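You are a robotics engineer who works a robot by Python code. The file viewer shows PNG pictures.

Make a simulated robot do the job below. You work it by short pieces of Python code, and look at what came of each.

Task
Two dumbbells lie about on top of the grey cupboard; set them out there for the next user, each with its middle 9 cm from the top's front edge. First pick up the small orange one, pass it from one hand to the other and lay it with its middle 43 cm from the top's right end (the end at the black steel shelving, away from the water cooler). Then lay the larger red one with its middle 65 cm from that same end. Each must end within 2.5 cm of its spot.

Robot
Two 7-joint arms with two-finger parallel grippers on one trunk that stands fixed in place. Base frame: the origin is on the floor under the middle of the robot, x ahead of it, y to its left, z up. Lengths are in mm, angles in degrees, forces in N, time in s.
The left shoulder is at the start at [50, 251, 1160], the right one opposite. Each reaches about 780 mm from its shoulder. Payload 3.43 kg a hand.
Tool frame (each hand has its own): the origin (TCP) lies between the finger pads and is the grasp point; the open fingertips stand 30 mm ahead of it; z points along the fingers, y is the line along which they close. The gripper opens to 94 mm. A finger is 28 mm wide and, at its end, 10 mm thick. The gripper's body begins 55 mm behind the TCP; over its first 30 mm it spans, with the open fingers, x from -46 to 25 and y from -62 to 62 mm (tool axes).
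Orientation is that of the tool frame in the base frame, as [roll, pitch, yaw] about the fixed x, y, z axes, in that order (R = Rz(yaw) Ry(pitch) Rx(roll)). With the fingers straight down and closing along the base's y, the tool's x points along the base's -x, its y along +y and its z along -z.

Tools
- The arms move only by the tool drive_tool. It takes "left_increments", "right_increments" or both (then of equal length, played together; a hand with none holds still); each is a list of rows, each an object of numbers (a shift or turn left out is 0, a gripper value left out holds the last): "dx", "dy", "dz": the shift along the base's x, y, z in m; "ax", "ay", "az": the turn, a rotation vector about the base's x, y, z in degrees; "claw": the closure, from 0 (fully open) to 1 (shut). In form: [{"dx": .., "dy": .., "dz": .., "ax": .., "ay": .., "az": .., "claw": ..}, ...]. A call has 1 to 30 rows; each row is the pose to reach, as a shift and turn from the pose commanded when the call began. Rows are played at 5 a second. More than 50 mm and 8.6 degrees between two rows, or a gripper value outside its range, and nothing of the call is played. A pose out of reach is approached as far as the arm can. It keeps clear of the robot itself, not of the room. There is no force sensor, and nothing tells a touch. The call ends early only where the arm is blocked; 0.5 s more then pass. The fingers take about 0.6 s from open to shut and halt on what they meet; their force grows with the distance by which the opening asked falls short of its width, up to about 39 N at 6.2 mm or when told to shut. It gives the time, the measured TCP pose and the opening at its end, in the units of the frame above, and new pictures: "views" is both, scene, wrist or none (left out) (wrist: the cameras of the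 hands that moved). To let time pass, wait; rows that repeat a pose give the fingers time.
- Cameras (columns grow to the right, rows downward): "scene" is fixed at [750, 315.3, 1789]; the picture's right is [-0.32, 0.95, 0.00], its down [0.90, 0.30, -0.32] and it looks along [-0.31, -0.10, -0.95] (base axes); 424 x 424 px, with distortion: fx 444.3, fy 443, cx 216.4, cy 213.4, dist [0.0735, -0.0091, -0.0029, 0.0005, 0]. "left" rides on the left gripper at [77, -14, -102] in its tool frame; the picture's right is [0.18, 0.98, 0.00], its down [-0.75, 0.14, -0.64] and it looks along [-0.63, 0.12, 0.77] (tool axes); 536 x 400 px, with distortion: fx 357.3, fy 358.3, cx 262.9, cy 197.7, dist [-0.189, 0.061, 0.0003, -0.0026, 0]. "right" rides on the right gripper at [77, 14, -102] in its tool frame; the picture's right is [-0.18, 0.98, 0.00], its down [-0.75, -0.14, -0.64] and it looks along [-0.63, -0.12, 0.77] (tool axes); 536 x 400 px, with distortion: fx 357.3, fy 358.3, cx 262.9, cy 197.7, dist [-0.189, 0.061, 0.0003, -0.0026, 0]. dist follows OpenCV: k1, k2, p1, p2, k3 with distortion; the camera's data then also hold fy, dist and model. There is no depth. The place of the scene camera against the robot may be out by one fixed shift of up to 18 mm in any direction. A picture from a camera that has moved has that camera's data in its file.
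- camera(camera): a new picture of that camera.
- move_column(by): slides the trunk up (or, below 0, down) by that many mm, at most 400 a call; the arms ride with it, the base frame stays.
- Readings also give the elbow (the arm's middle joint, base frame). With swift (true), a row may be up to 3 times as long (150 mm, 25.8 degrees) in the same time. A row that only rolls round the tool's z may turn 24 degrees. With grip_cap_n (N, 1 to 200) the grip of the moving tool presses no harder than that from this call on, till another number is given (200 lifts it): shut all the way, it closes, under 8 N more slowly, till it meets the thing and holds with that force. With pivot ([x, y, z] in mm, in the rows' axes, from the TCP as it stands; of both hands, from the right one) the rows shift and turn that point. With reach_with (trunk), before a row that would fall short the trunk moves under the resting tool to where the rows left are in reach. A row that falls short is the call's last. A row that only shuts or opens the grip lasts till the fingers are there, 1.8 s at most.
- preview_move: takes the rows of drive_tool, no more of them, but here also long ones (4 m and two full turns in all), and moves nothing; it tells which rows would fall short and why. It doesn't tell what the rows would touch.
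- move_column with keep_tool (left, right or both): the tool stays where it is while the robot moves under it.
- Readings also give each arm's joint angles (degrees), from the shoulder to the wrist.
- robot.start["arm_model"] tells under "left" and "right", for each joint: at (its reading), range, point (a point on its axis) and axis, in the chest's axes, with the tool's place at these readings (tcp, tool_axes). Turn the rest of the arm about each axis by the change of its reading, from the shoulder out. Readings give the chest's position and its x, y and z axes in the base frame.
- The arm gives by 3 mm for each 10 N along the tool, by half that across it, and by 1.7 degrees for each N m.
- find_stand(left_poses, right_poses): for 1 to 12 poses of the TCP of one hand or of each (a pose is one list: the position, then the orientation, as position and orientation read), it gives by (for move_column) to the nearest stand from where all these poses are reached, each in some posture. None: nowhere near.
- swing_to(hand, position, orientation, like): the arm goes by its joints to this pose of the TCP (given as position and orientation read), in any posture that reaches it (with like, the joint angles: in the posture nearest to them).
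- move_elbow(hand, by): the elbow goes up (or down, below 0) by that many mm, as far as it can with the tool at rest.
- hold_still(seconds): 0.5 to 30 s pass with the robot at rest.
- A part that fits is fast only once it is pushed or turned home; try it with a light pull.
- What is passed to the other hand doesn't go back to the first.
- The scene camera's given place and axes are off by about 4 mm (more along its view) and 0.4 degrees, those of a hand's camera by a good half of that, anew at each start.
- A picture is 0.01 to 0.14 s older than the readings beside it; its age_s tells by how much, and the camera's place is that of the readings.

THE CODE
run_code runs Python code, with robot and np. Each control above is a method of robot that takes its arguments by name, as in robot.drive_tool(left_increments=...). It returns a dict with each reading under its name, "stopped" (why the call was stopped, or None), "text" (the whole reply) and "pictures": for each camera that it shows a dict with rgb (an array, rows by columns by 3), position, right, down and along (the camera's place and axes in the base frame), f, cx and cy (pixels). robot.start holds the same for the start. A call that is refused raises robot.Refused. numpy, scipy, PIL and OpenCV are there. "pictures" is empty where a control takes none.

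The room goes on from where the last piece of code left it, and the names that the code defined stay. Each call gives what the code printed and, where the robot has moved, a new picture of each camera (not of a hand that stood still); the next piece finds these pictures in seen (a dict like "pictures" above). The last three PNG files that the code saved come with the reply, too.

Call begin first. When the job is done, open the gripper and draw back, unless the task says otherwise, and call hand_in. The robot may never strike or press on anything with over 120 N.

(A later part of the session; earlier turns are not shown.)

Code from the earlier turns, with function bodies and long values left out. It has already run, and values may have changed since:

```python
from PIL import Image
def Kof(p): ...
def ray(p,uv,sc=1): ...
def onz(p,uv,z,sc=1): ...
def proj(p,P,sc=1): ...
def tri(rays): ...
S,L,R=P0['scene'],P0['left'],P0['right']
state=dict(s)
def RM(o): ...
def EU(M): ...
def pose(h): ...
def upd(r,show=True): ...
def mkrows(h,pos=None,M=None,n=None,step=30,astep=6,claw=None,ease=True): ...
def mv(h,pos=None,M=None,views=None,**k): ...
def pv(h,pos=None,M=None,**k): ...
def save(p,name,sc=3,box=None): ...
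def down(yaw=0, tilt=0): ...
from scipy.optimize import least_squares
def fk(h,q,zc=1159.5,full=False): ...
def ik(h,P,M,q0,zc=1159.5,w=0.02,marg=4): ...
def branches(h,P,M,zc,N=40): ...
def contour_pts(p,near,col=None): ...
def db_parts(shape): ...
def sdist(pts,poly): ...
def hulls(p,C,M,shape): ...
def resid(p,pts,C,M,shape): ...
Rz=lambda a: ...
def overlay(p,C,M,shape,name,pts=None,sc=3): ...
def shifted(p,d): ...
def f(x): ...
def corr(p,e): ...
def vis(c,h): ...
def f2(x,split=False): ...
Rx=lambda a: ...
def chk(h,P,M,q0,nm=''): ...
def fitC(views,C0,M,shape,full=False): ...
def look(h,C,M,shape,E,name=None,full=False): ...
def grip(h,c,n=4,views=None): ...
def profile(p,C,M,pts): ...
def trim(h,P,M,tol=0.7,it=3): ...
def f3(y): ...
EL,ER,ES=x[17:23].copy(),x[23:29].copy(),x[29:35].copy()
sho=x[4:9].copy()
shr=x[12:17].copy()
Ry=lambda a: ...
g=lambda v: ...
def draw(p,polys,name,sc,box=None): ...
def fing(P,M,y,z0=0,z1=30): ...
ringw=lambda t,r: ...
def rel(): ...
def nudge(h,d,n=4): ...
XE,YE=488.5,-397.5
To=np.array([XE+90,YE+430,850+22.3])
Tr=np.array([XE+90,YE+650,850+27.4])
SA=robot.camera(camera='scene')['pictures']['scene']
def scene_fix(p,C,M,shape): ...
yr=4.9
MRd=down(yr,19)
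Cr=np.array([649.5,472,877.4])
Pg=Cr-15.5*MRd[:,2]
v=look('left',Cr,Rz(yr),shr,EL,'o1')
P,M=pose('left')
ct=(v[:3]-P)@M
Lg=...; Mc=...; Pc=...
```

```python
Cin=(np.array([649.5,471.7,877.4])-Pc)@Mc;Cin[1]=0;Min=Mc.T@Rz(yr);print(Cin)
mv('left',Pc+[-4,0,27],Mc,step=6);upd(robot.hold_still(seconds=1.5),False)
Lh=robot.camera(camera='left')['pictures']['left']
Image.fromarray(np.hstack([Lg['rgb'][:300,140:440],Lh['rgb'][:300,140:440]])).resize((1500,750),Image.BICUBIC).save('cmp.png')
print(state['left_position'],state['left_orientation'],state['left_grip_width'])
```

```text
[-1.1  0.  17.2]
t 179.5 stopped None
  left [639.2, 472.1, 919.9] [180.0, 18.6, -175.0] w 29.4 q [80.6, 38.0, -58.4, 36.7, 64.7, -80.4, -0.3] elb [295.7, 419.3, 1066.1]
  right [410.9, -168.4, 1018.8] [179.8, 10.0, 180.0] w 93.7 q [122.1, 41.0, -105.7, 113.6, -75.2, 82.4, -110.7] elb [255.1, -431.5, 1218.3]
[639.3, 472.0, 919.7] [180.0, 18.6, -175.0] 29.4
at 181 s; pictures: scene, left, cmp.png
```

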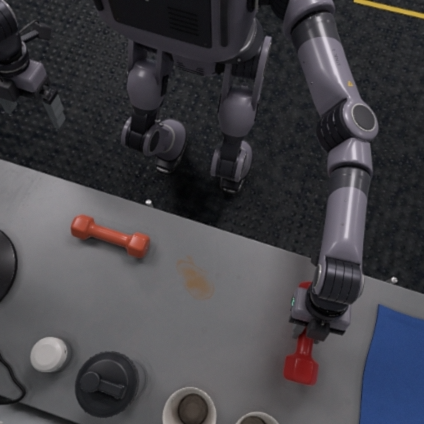

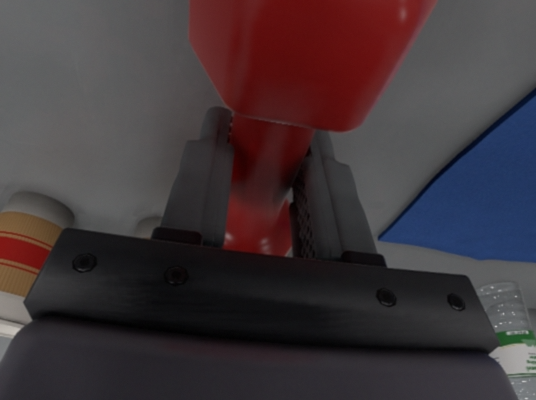

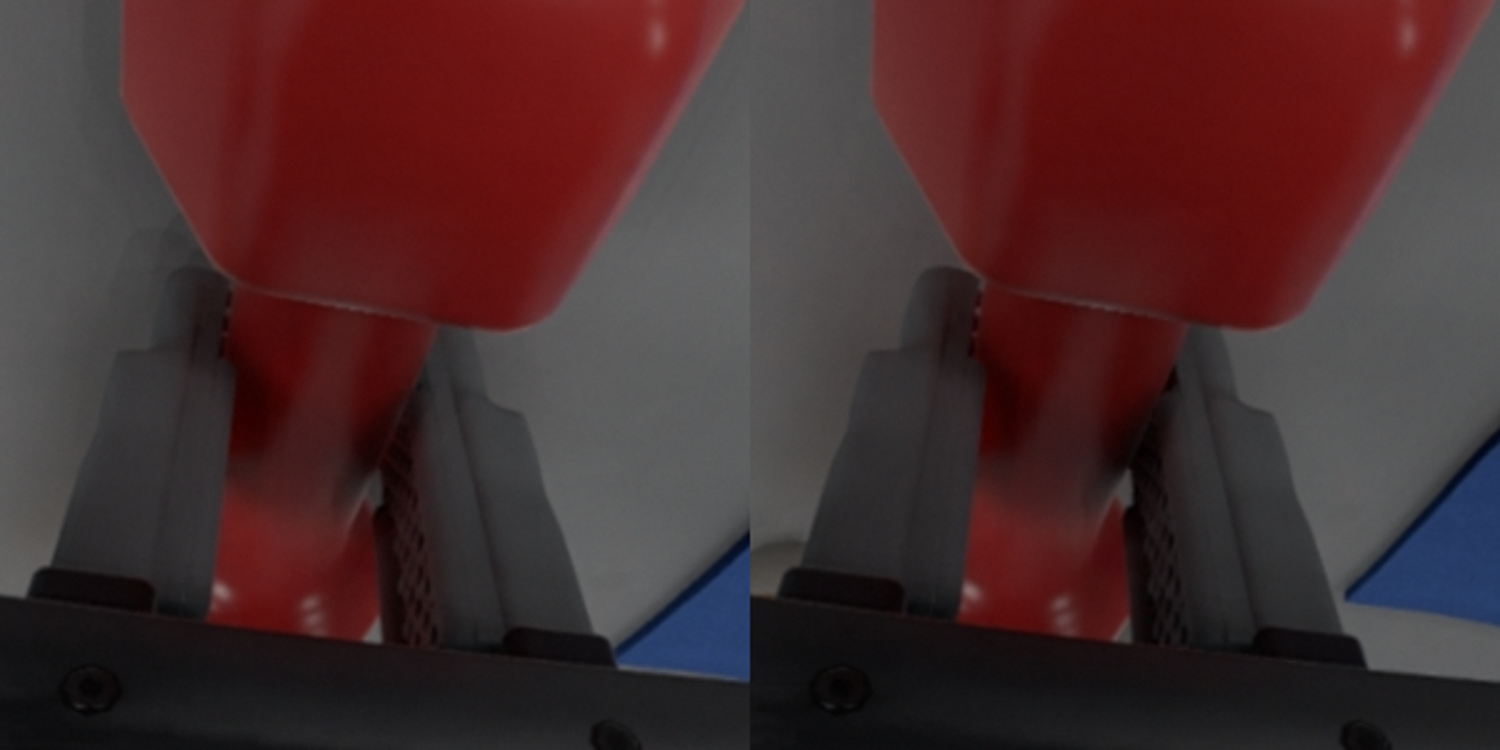

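```python
MP2=Rz(-90)@Min.T;PP2=Tr-MP2@Cin;print(PP2,EU(MP2))
pv('left',[585,350,930],Rz(-45)@Min.T,step=15,astep=4)
mv('left',[585,350,930],Rz(-45)@Min.T,step=15,astep=4)
pv('left',PP2+[0,0,30],MP2,step=15,astep=4)
mv('left',PP2+[0,0,30],MP2,step=15,astep=4);upd(robot.hold_still(seconds=0.5),False)
Li=robot.camera(camera='left')['pictures']['left']
Image.fromarray(np.hstack([Lh['rgb'][:300,140:440],Li['rgb'][:300,140:440]])).resize((1200,600),Image.BICUBIC).save('cmp.png')
P,M=pose('left');overlay(corr(robot.camera(camera='scene')['pictures']['scene'],ES),P+M@Cin,M@Min,shr,'o1')
```

```text
[578.5 259.1 893.3] [-179.9   18.9   90.1]
every row is in reach
t 184.9 stopped None
  left [585.8, 348.9, 930.7] [-179.6, 19.3, 135.2] w 29.4 q [73.2, 45.4, -56.5, 67.0, 79.8, -87.5, -28.1] elb [264.1, 450.1, 1047.0]
  right [410.8, -168.7, 1018.7] [179.8, 10.1, 180.0] w 93.7 q [122.3, 40.9, -106.7, 114.0, -75.4, 81.5, -110.5] elb [253.1, -429.4, 1220.1]
every row is in reach
t 189.2 stopped None
  left [578.0, 261.3, 921.8] [-180.0, 19.0, 90.0] w 29.4 q [75.6, 32.6, -58.2, 58.2, 84.5, -96.3, -67.6] elb [302.6, 396.3, 1046.8]
  right [410.8, -168.9, 1018.6] [179.7, 10.1, 180.0] w 93.7 q [122.3, 40.9, -106.7, 114.0, -75.4, 81.5, -110.5] elb [253.1, -429.4, 1220.1]
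at 190 s; pictures: scene, left, cmp.png, o1.png
```

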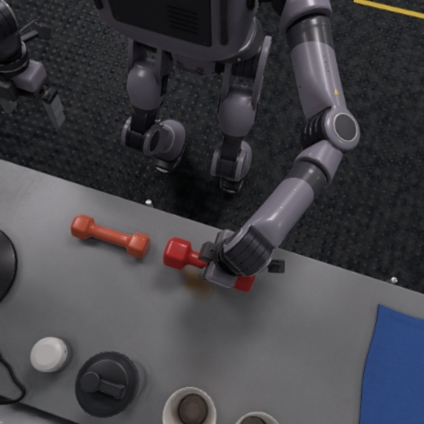

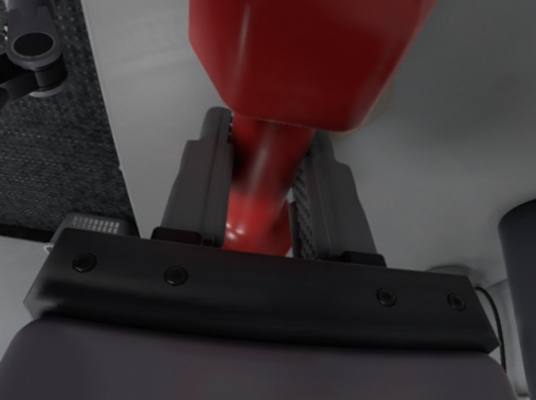

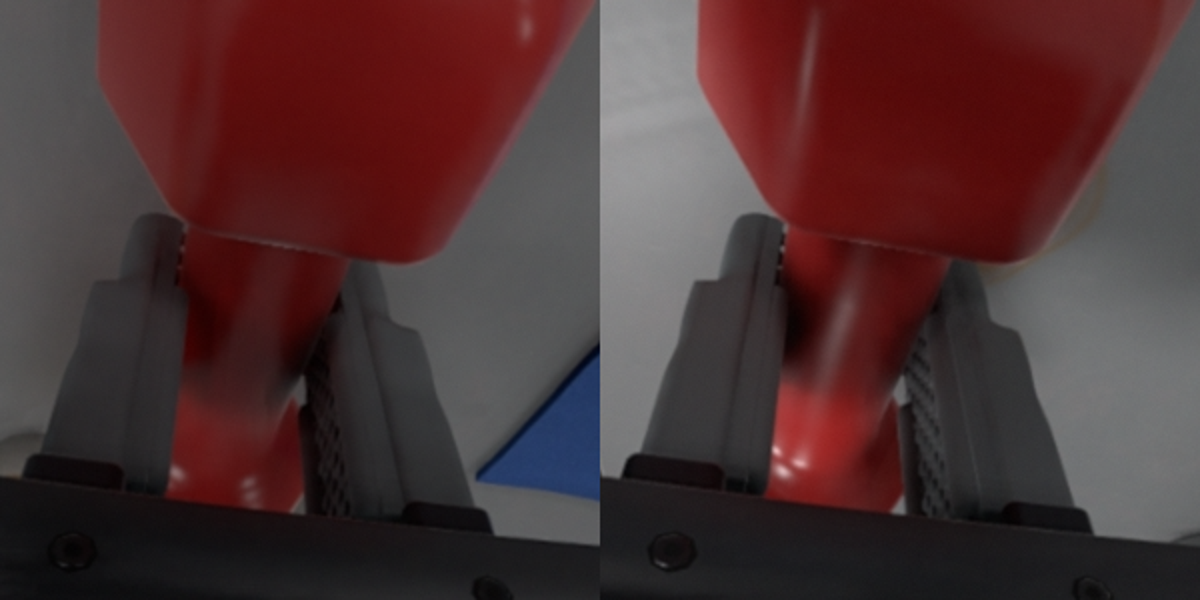

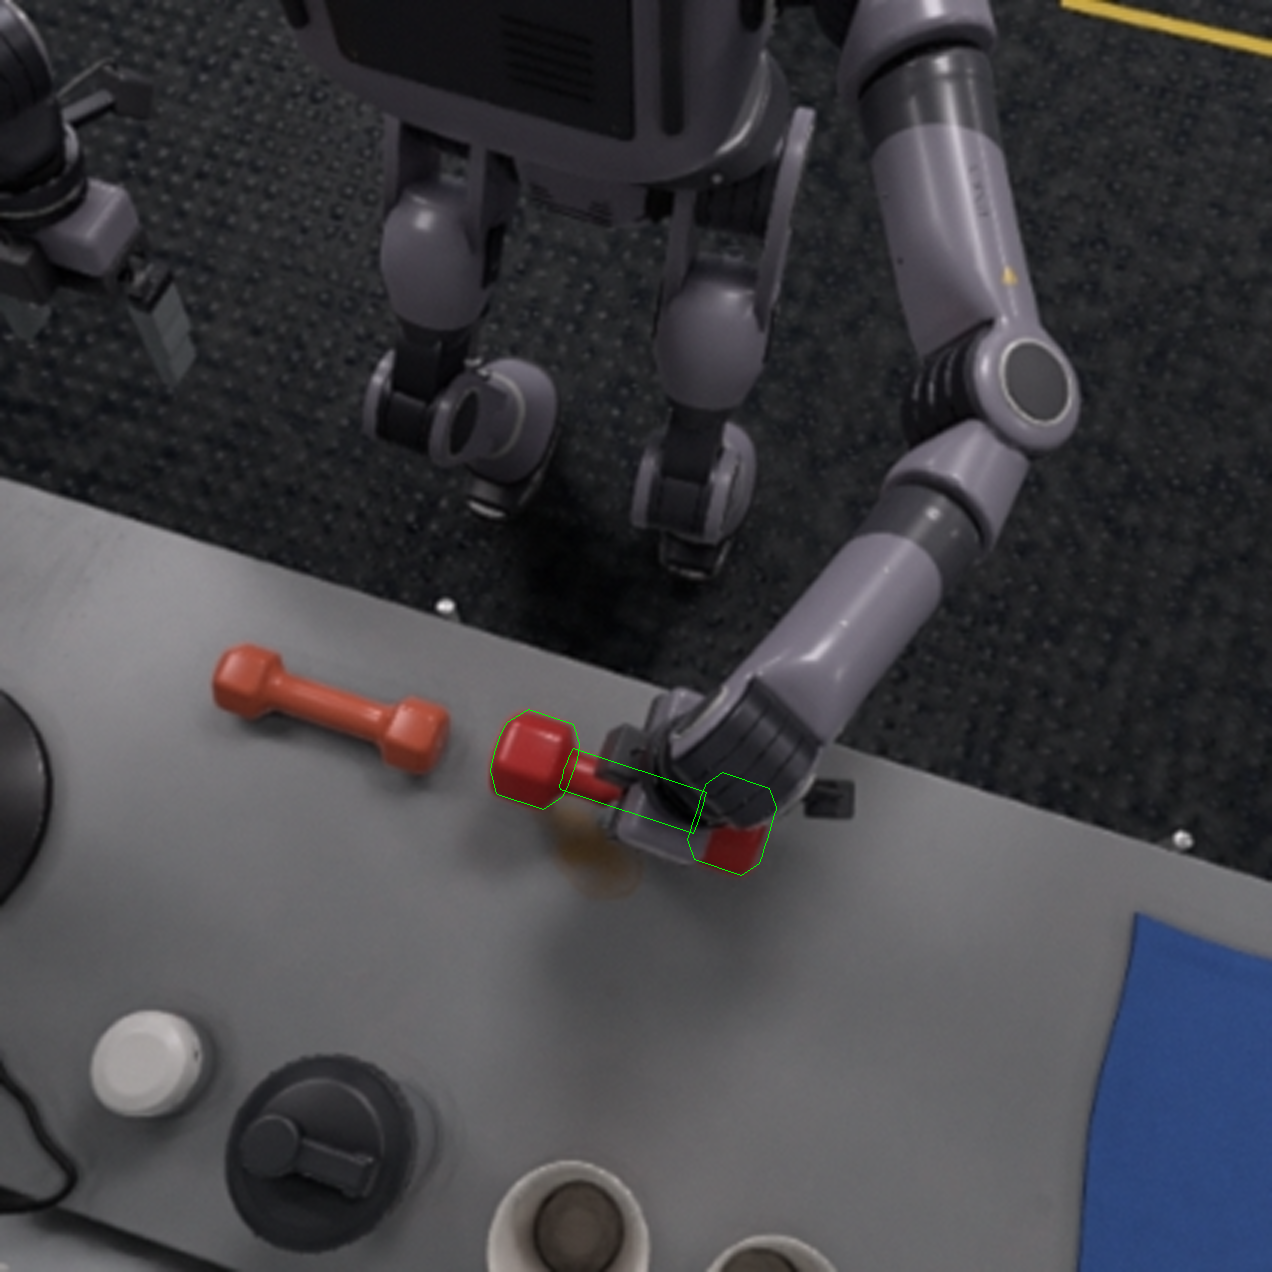

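```python
mv('left',PP2+[0.5,-1,6],MP2,step=7)
stall=0
for i in range(6):
    z0=pose('left')[0][2]
    nudge('left',[0,0,-2.2],3);P,M=pose('left');print(P,EU(M),state['left_grip_width'],round(P[2]-z0,1))
    stall=stall+1 if P[2]-z0>-0.8 else 0
    if stall>=2 or (stall and P[2]<894.5) or P[2]<891:break
```

```text
t 191.3 stopped None
  left [577.2, 255.8, 900.5] [-180.0, 19.0, 90.0] w 29.4 q [73.4, 32.2, -58.4, 58.1, 83.7, -94.0, -68.1] elb [304.5, 395.3, 1035.2]
  right [411.7, -169.6, 1019.0] [179.7, 10.1, 180.0] w 93.7 q [122.3, 40.9, -106.7, 114.0, -75.4, 81.5, -110.5] elb [253.1, -429.4, 1220.1]
[578.9 255.1 897.1] [180.  19.  90.] 29.4 -3.4
[578.4 256.4 894.6] [180.  19.  90.] 29.4 -2.5
[579.7 255.8 893. ] [179.9  19.   90. ] 29.4 -1.6
[579.7 255.9 892.9] [180.  19.  90.] 29.4 -0.1
at 195 s; pictures: scene, left
```

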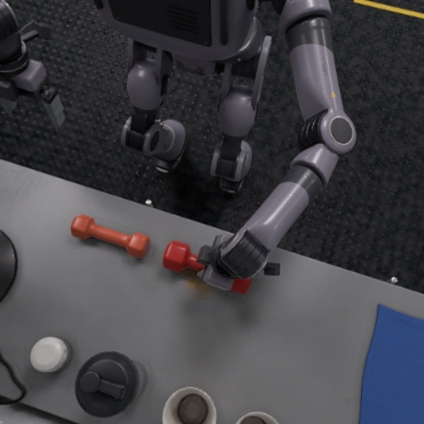

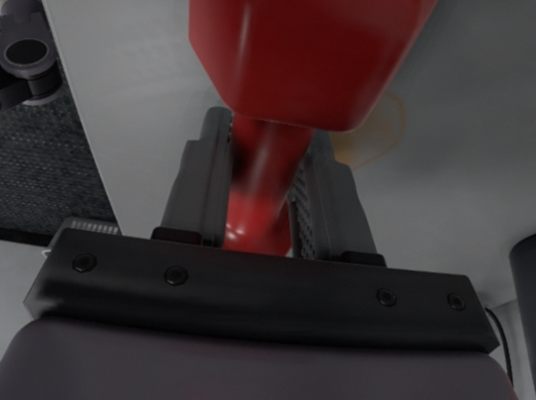

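```python
upd(robot.drive_tool(left_increments=[{'claw':0.69},{'claw':0.65},{'claw':0.6},{'claw':0.52},{'claw':0.4},{'claw':0.2},{'claw':0.0},{'claw':0.0}]))
P,M=pose('left')
mv('left',P-100*M[:,2],M,step=15)
mv('left',[450,260,1040],down(0,15));upd(robot.hold_still(seconds=1.0),False)
v=look('left',Tr,Rz(90),shr,EL,'o1')
SB=robot.camera(camera='scene')['pictures']['scene'];save(SB,'SB')
a=scene_fix(SB,To,Rz(90),sho);b=scene_fix(SB,Tr,Rz(90),shr);print(a,b)
q=corr(SB,ES);print('edge',[onz(q,u,849,3) for u in [(0,477),(600,671),(1272,882)]])
for nm,c in(('orange',a[0]),('red',b[0])):print(nm,'from front',c[0]-XE,'from end',c[1]-YE)
print('corner now',onz(corr(robot.camera(camera='right')['pictures']['right'],ER),(46,141),849))
d=np.abs(SB['rgb'].astype(float)-S['rgb']).sum(2)
Image.fromarray(np.hstack([S['rgb'],SB['rgb'],np.repeat(np.clip(d*2,0,255).astype(np.uint8)[...,None],3,2)])).save('diff.png')
```

```text
t 198.4 stopped None
  left [577.6, 254.7, 890.0] [179.6, 19.1, 90.0] w 93.3 q [72.4, 31.9, -58.3, 57.4, 83.2, -92.8, -68.9] elb [301.9, 393.5, 1027.4]
  right [409.6, -169.9, 1019.8] [179.7, 10.3, -179.9] w 93.7 q [122.3, 40.9, -106.7, 114.0, -75.4, 81.5, -110.5] elb [253.1, -429.4, 1220.1]
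t 200.9 stopped None
  left [576.6, 287.0, 985.8] [179.6, 19.1, 90.0] w 93.3 q [82.4, 33.8, -56.9, 54.3, 85.9, -103.0, -70.0] elb [305.3, 401.5, 1080.7]
  right [409.6, -169.9, 1019.9] [179.7, 10.3, -179.9] w 93.7 q [122.1, 41.0, -106.8, 114.1, -75.7, 81.2, -110.4] elb [256.7, -432.9, 1222.7]
t 205.3 stopped None
  left [450.4, 263.0, 1039.4] [-179.6, 14.9, -179.8] w 93.3 q [81.6, 49.3, -54.0, 108.8, 80.9, -111.1, 53.3] elb [255.8, 465.9, 1077.6]
  right [409.5, -169.9, 1019.9] [179.7, 10.3, -179.9] w 93.7 q [122.4, 40.9, -106.5, 113.8, -75.2, 81.7, -110.6] elb [249.6, -432.1, 1218.4]
seen [581.9 250.2 876.   -0.2] 0.35 359
(array([581.5,  29.8,  -0.2]), 0.22) (array([580.1, 249. ,   0. ]), 0.15)
edge [array([ 487.3, -284.6,  849. ]), array([489. , 198.7, 849. ]), array([486.8, 689.4, 849. ])]
orange from front 92.997821826836 from end 427.34665299691096
red from front 91.62474277568197 from end 646.4689740922838
corner now [ 486.5 -395.3  849. ]
at 206 s; pictures: scene, left, o1.png, SB.png, diff.png
```

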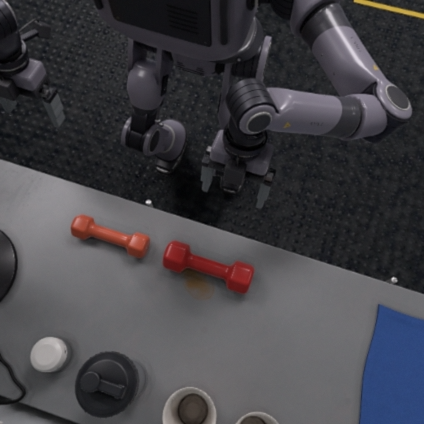

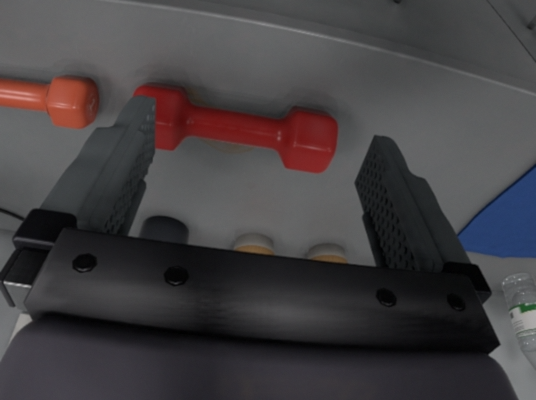

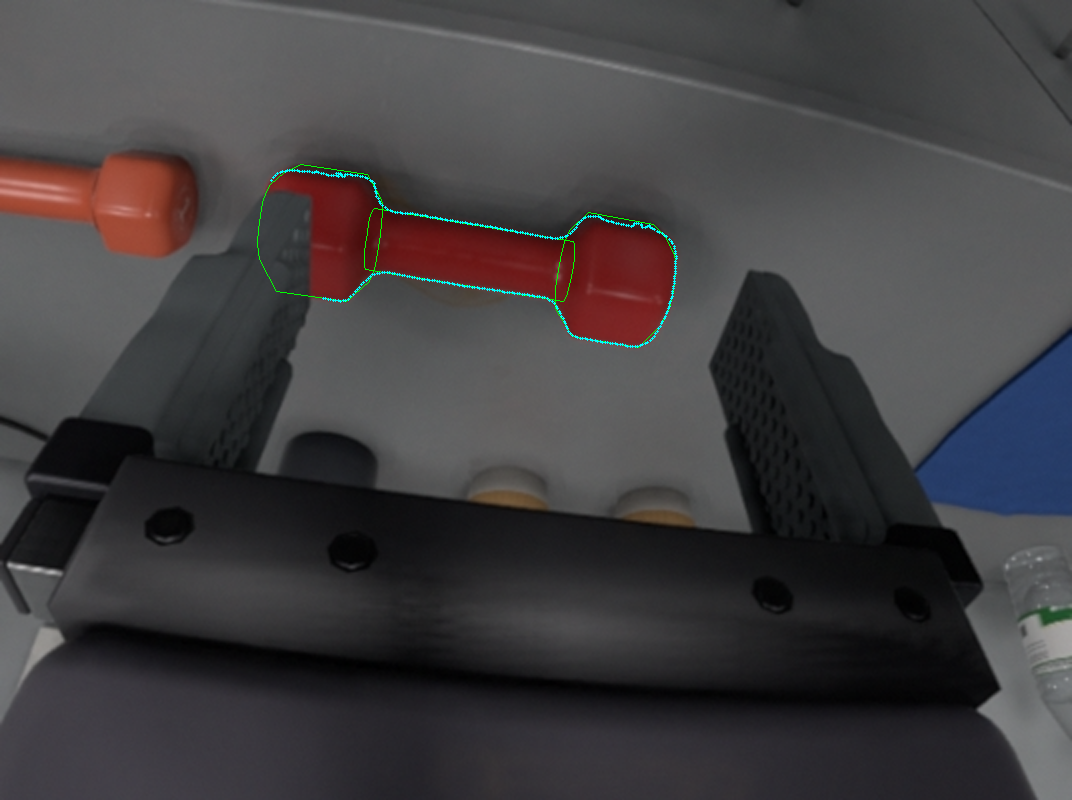

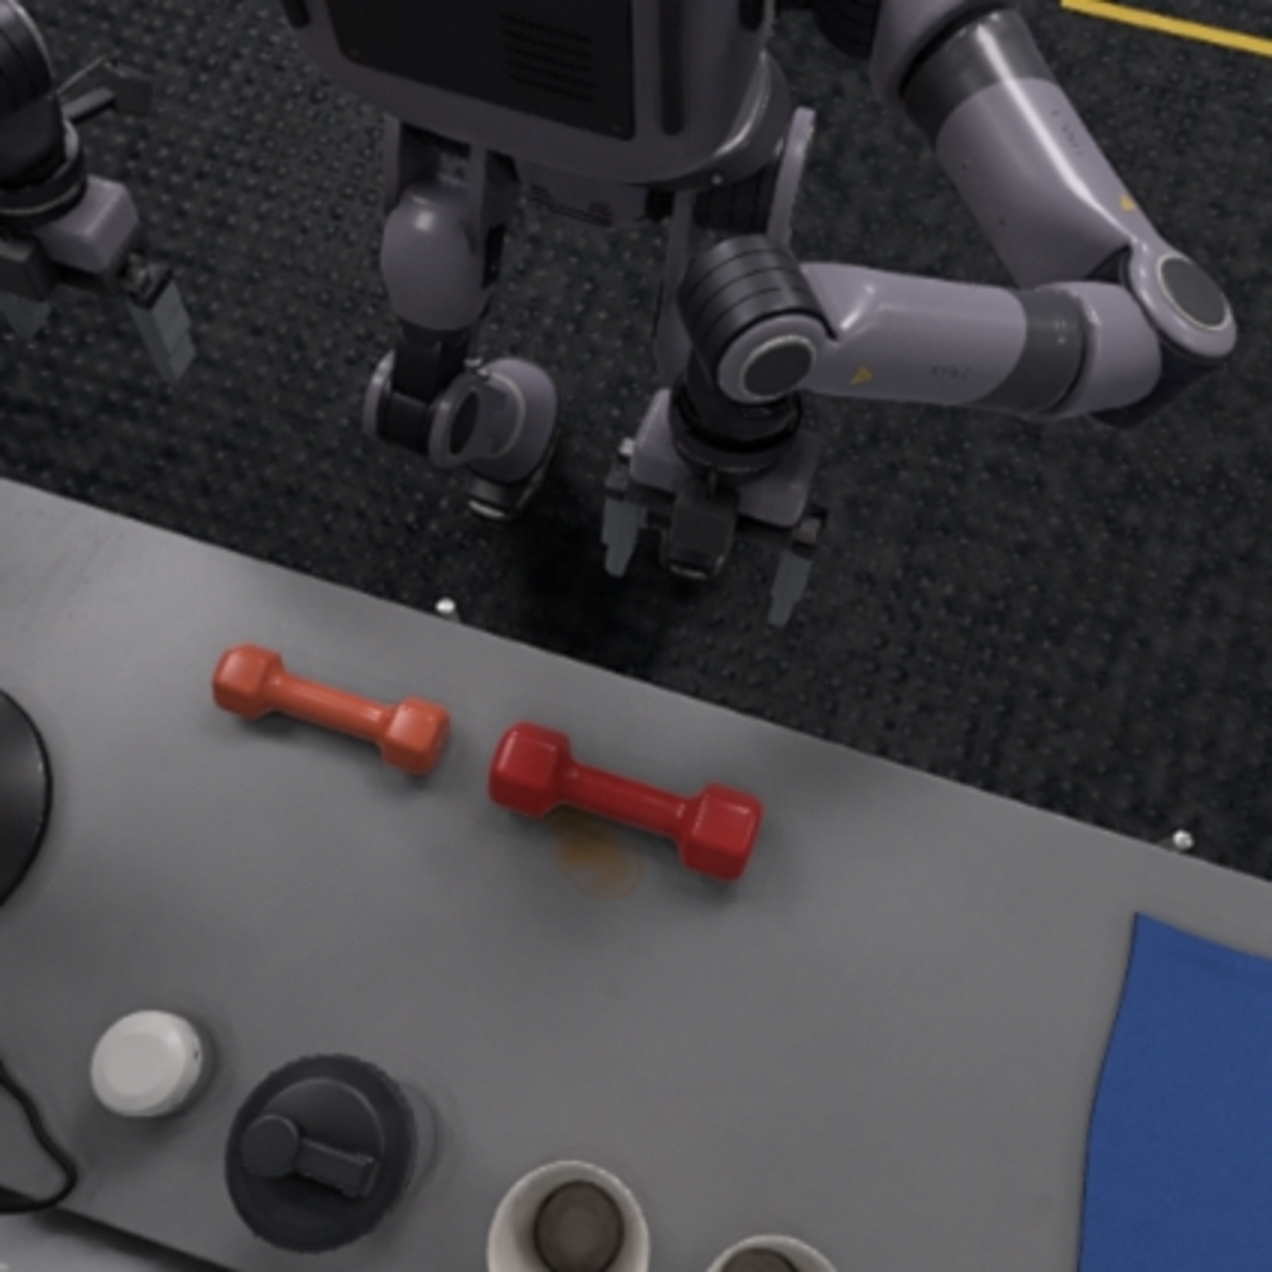

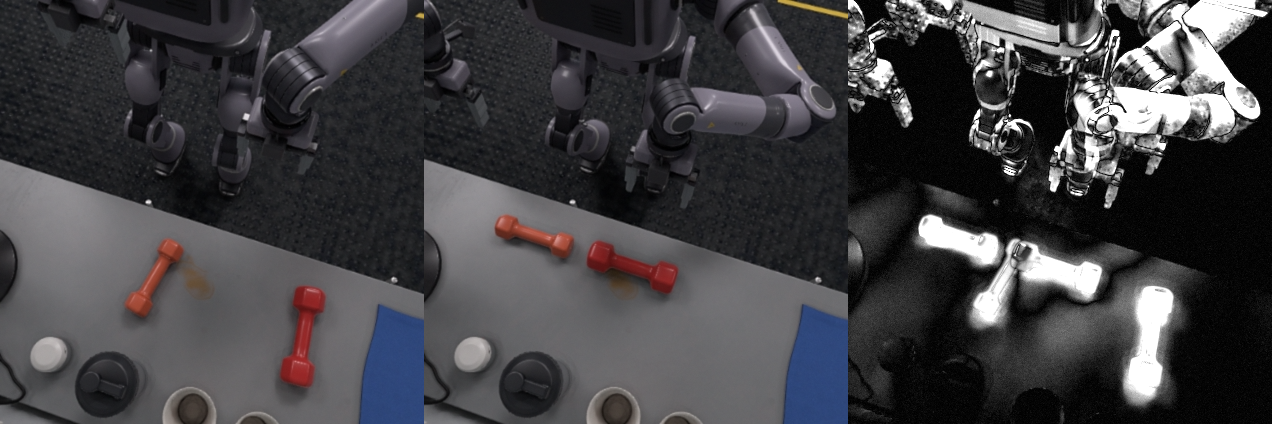

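```python
upd(robot.hold_still(seconds=5))
SC=robot.camera(camera='scene')['pictures']['scene']
for nm,c in(('orange',scene_fix(SC,To,Rz(90),sho)[0]),('red',scene_fix(SC,Tr,Rz(90),shr)[0])):print(nm,'from front',round(c[0]-XE,1),'from end',round(c[1]-YE,1))
```

```text
t 211.3 stopped None
  left [450.5, 263.1, 1039.1] [-179.6, 15.0, -179.9] w 93.3 q [81.5, 49.3, -54.0, 108.7, 81.0, -111.1, 53.2] elb [255.8, 465.9, 1077.6]
  right [409.5, -169.9, 1019.9] [179.7, 10.3, -179.9] w 93.7 q [122.4, 40.9, -106.5, 113.8, -75.2, 81.7, -110.6] elb [249.6, -432.1, 1218.4]
orange from front 93.0 from end 427.3
red from front 91.6 from end 646.5
at 211 s; pictures: scene
```

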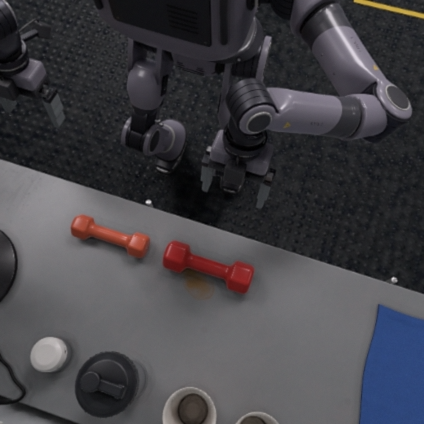

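Request:
hand_in()

```text
Handed in.
```

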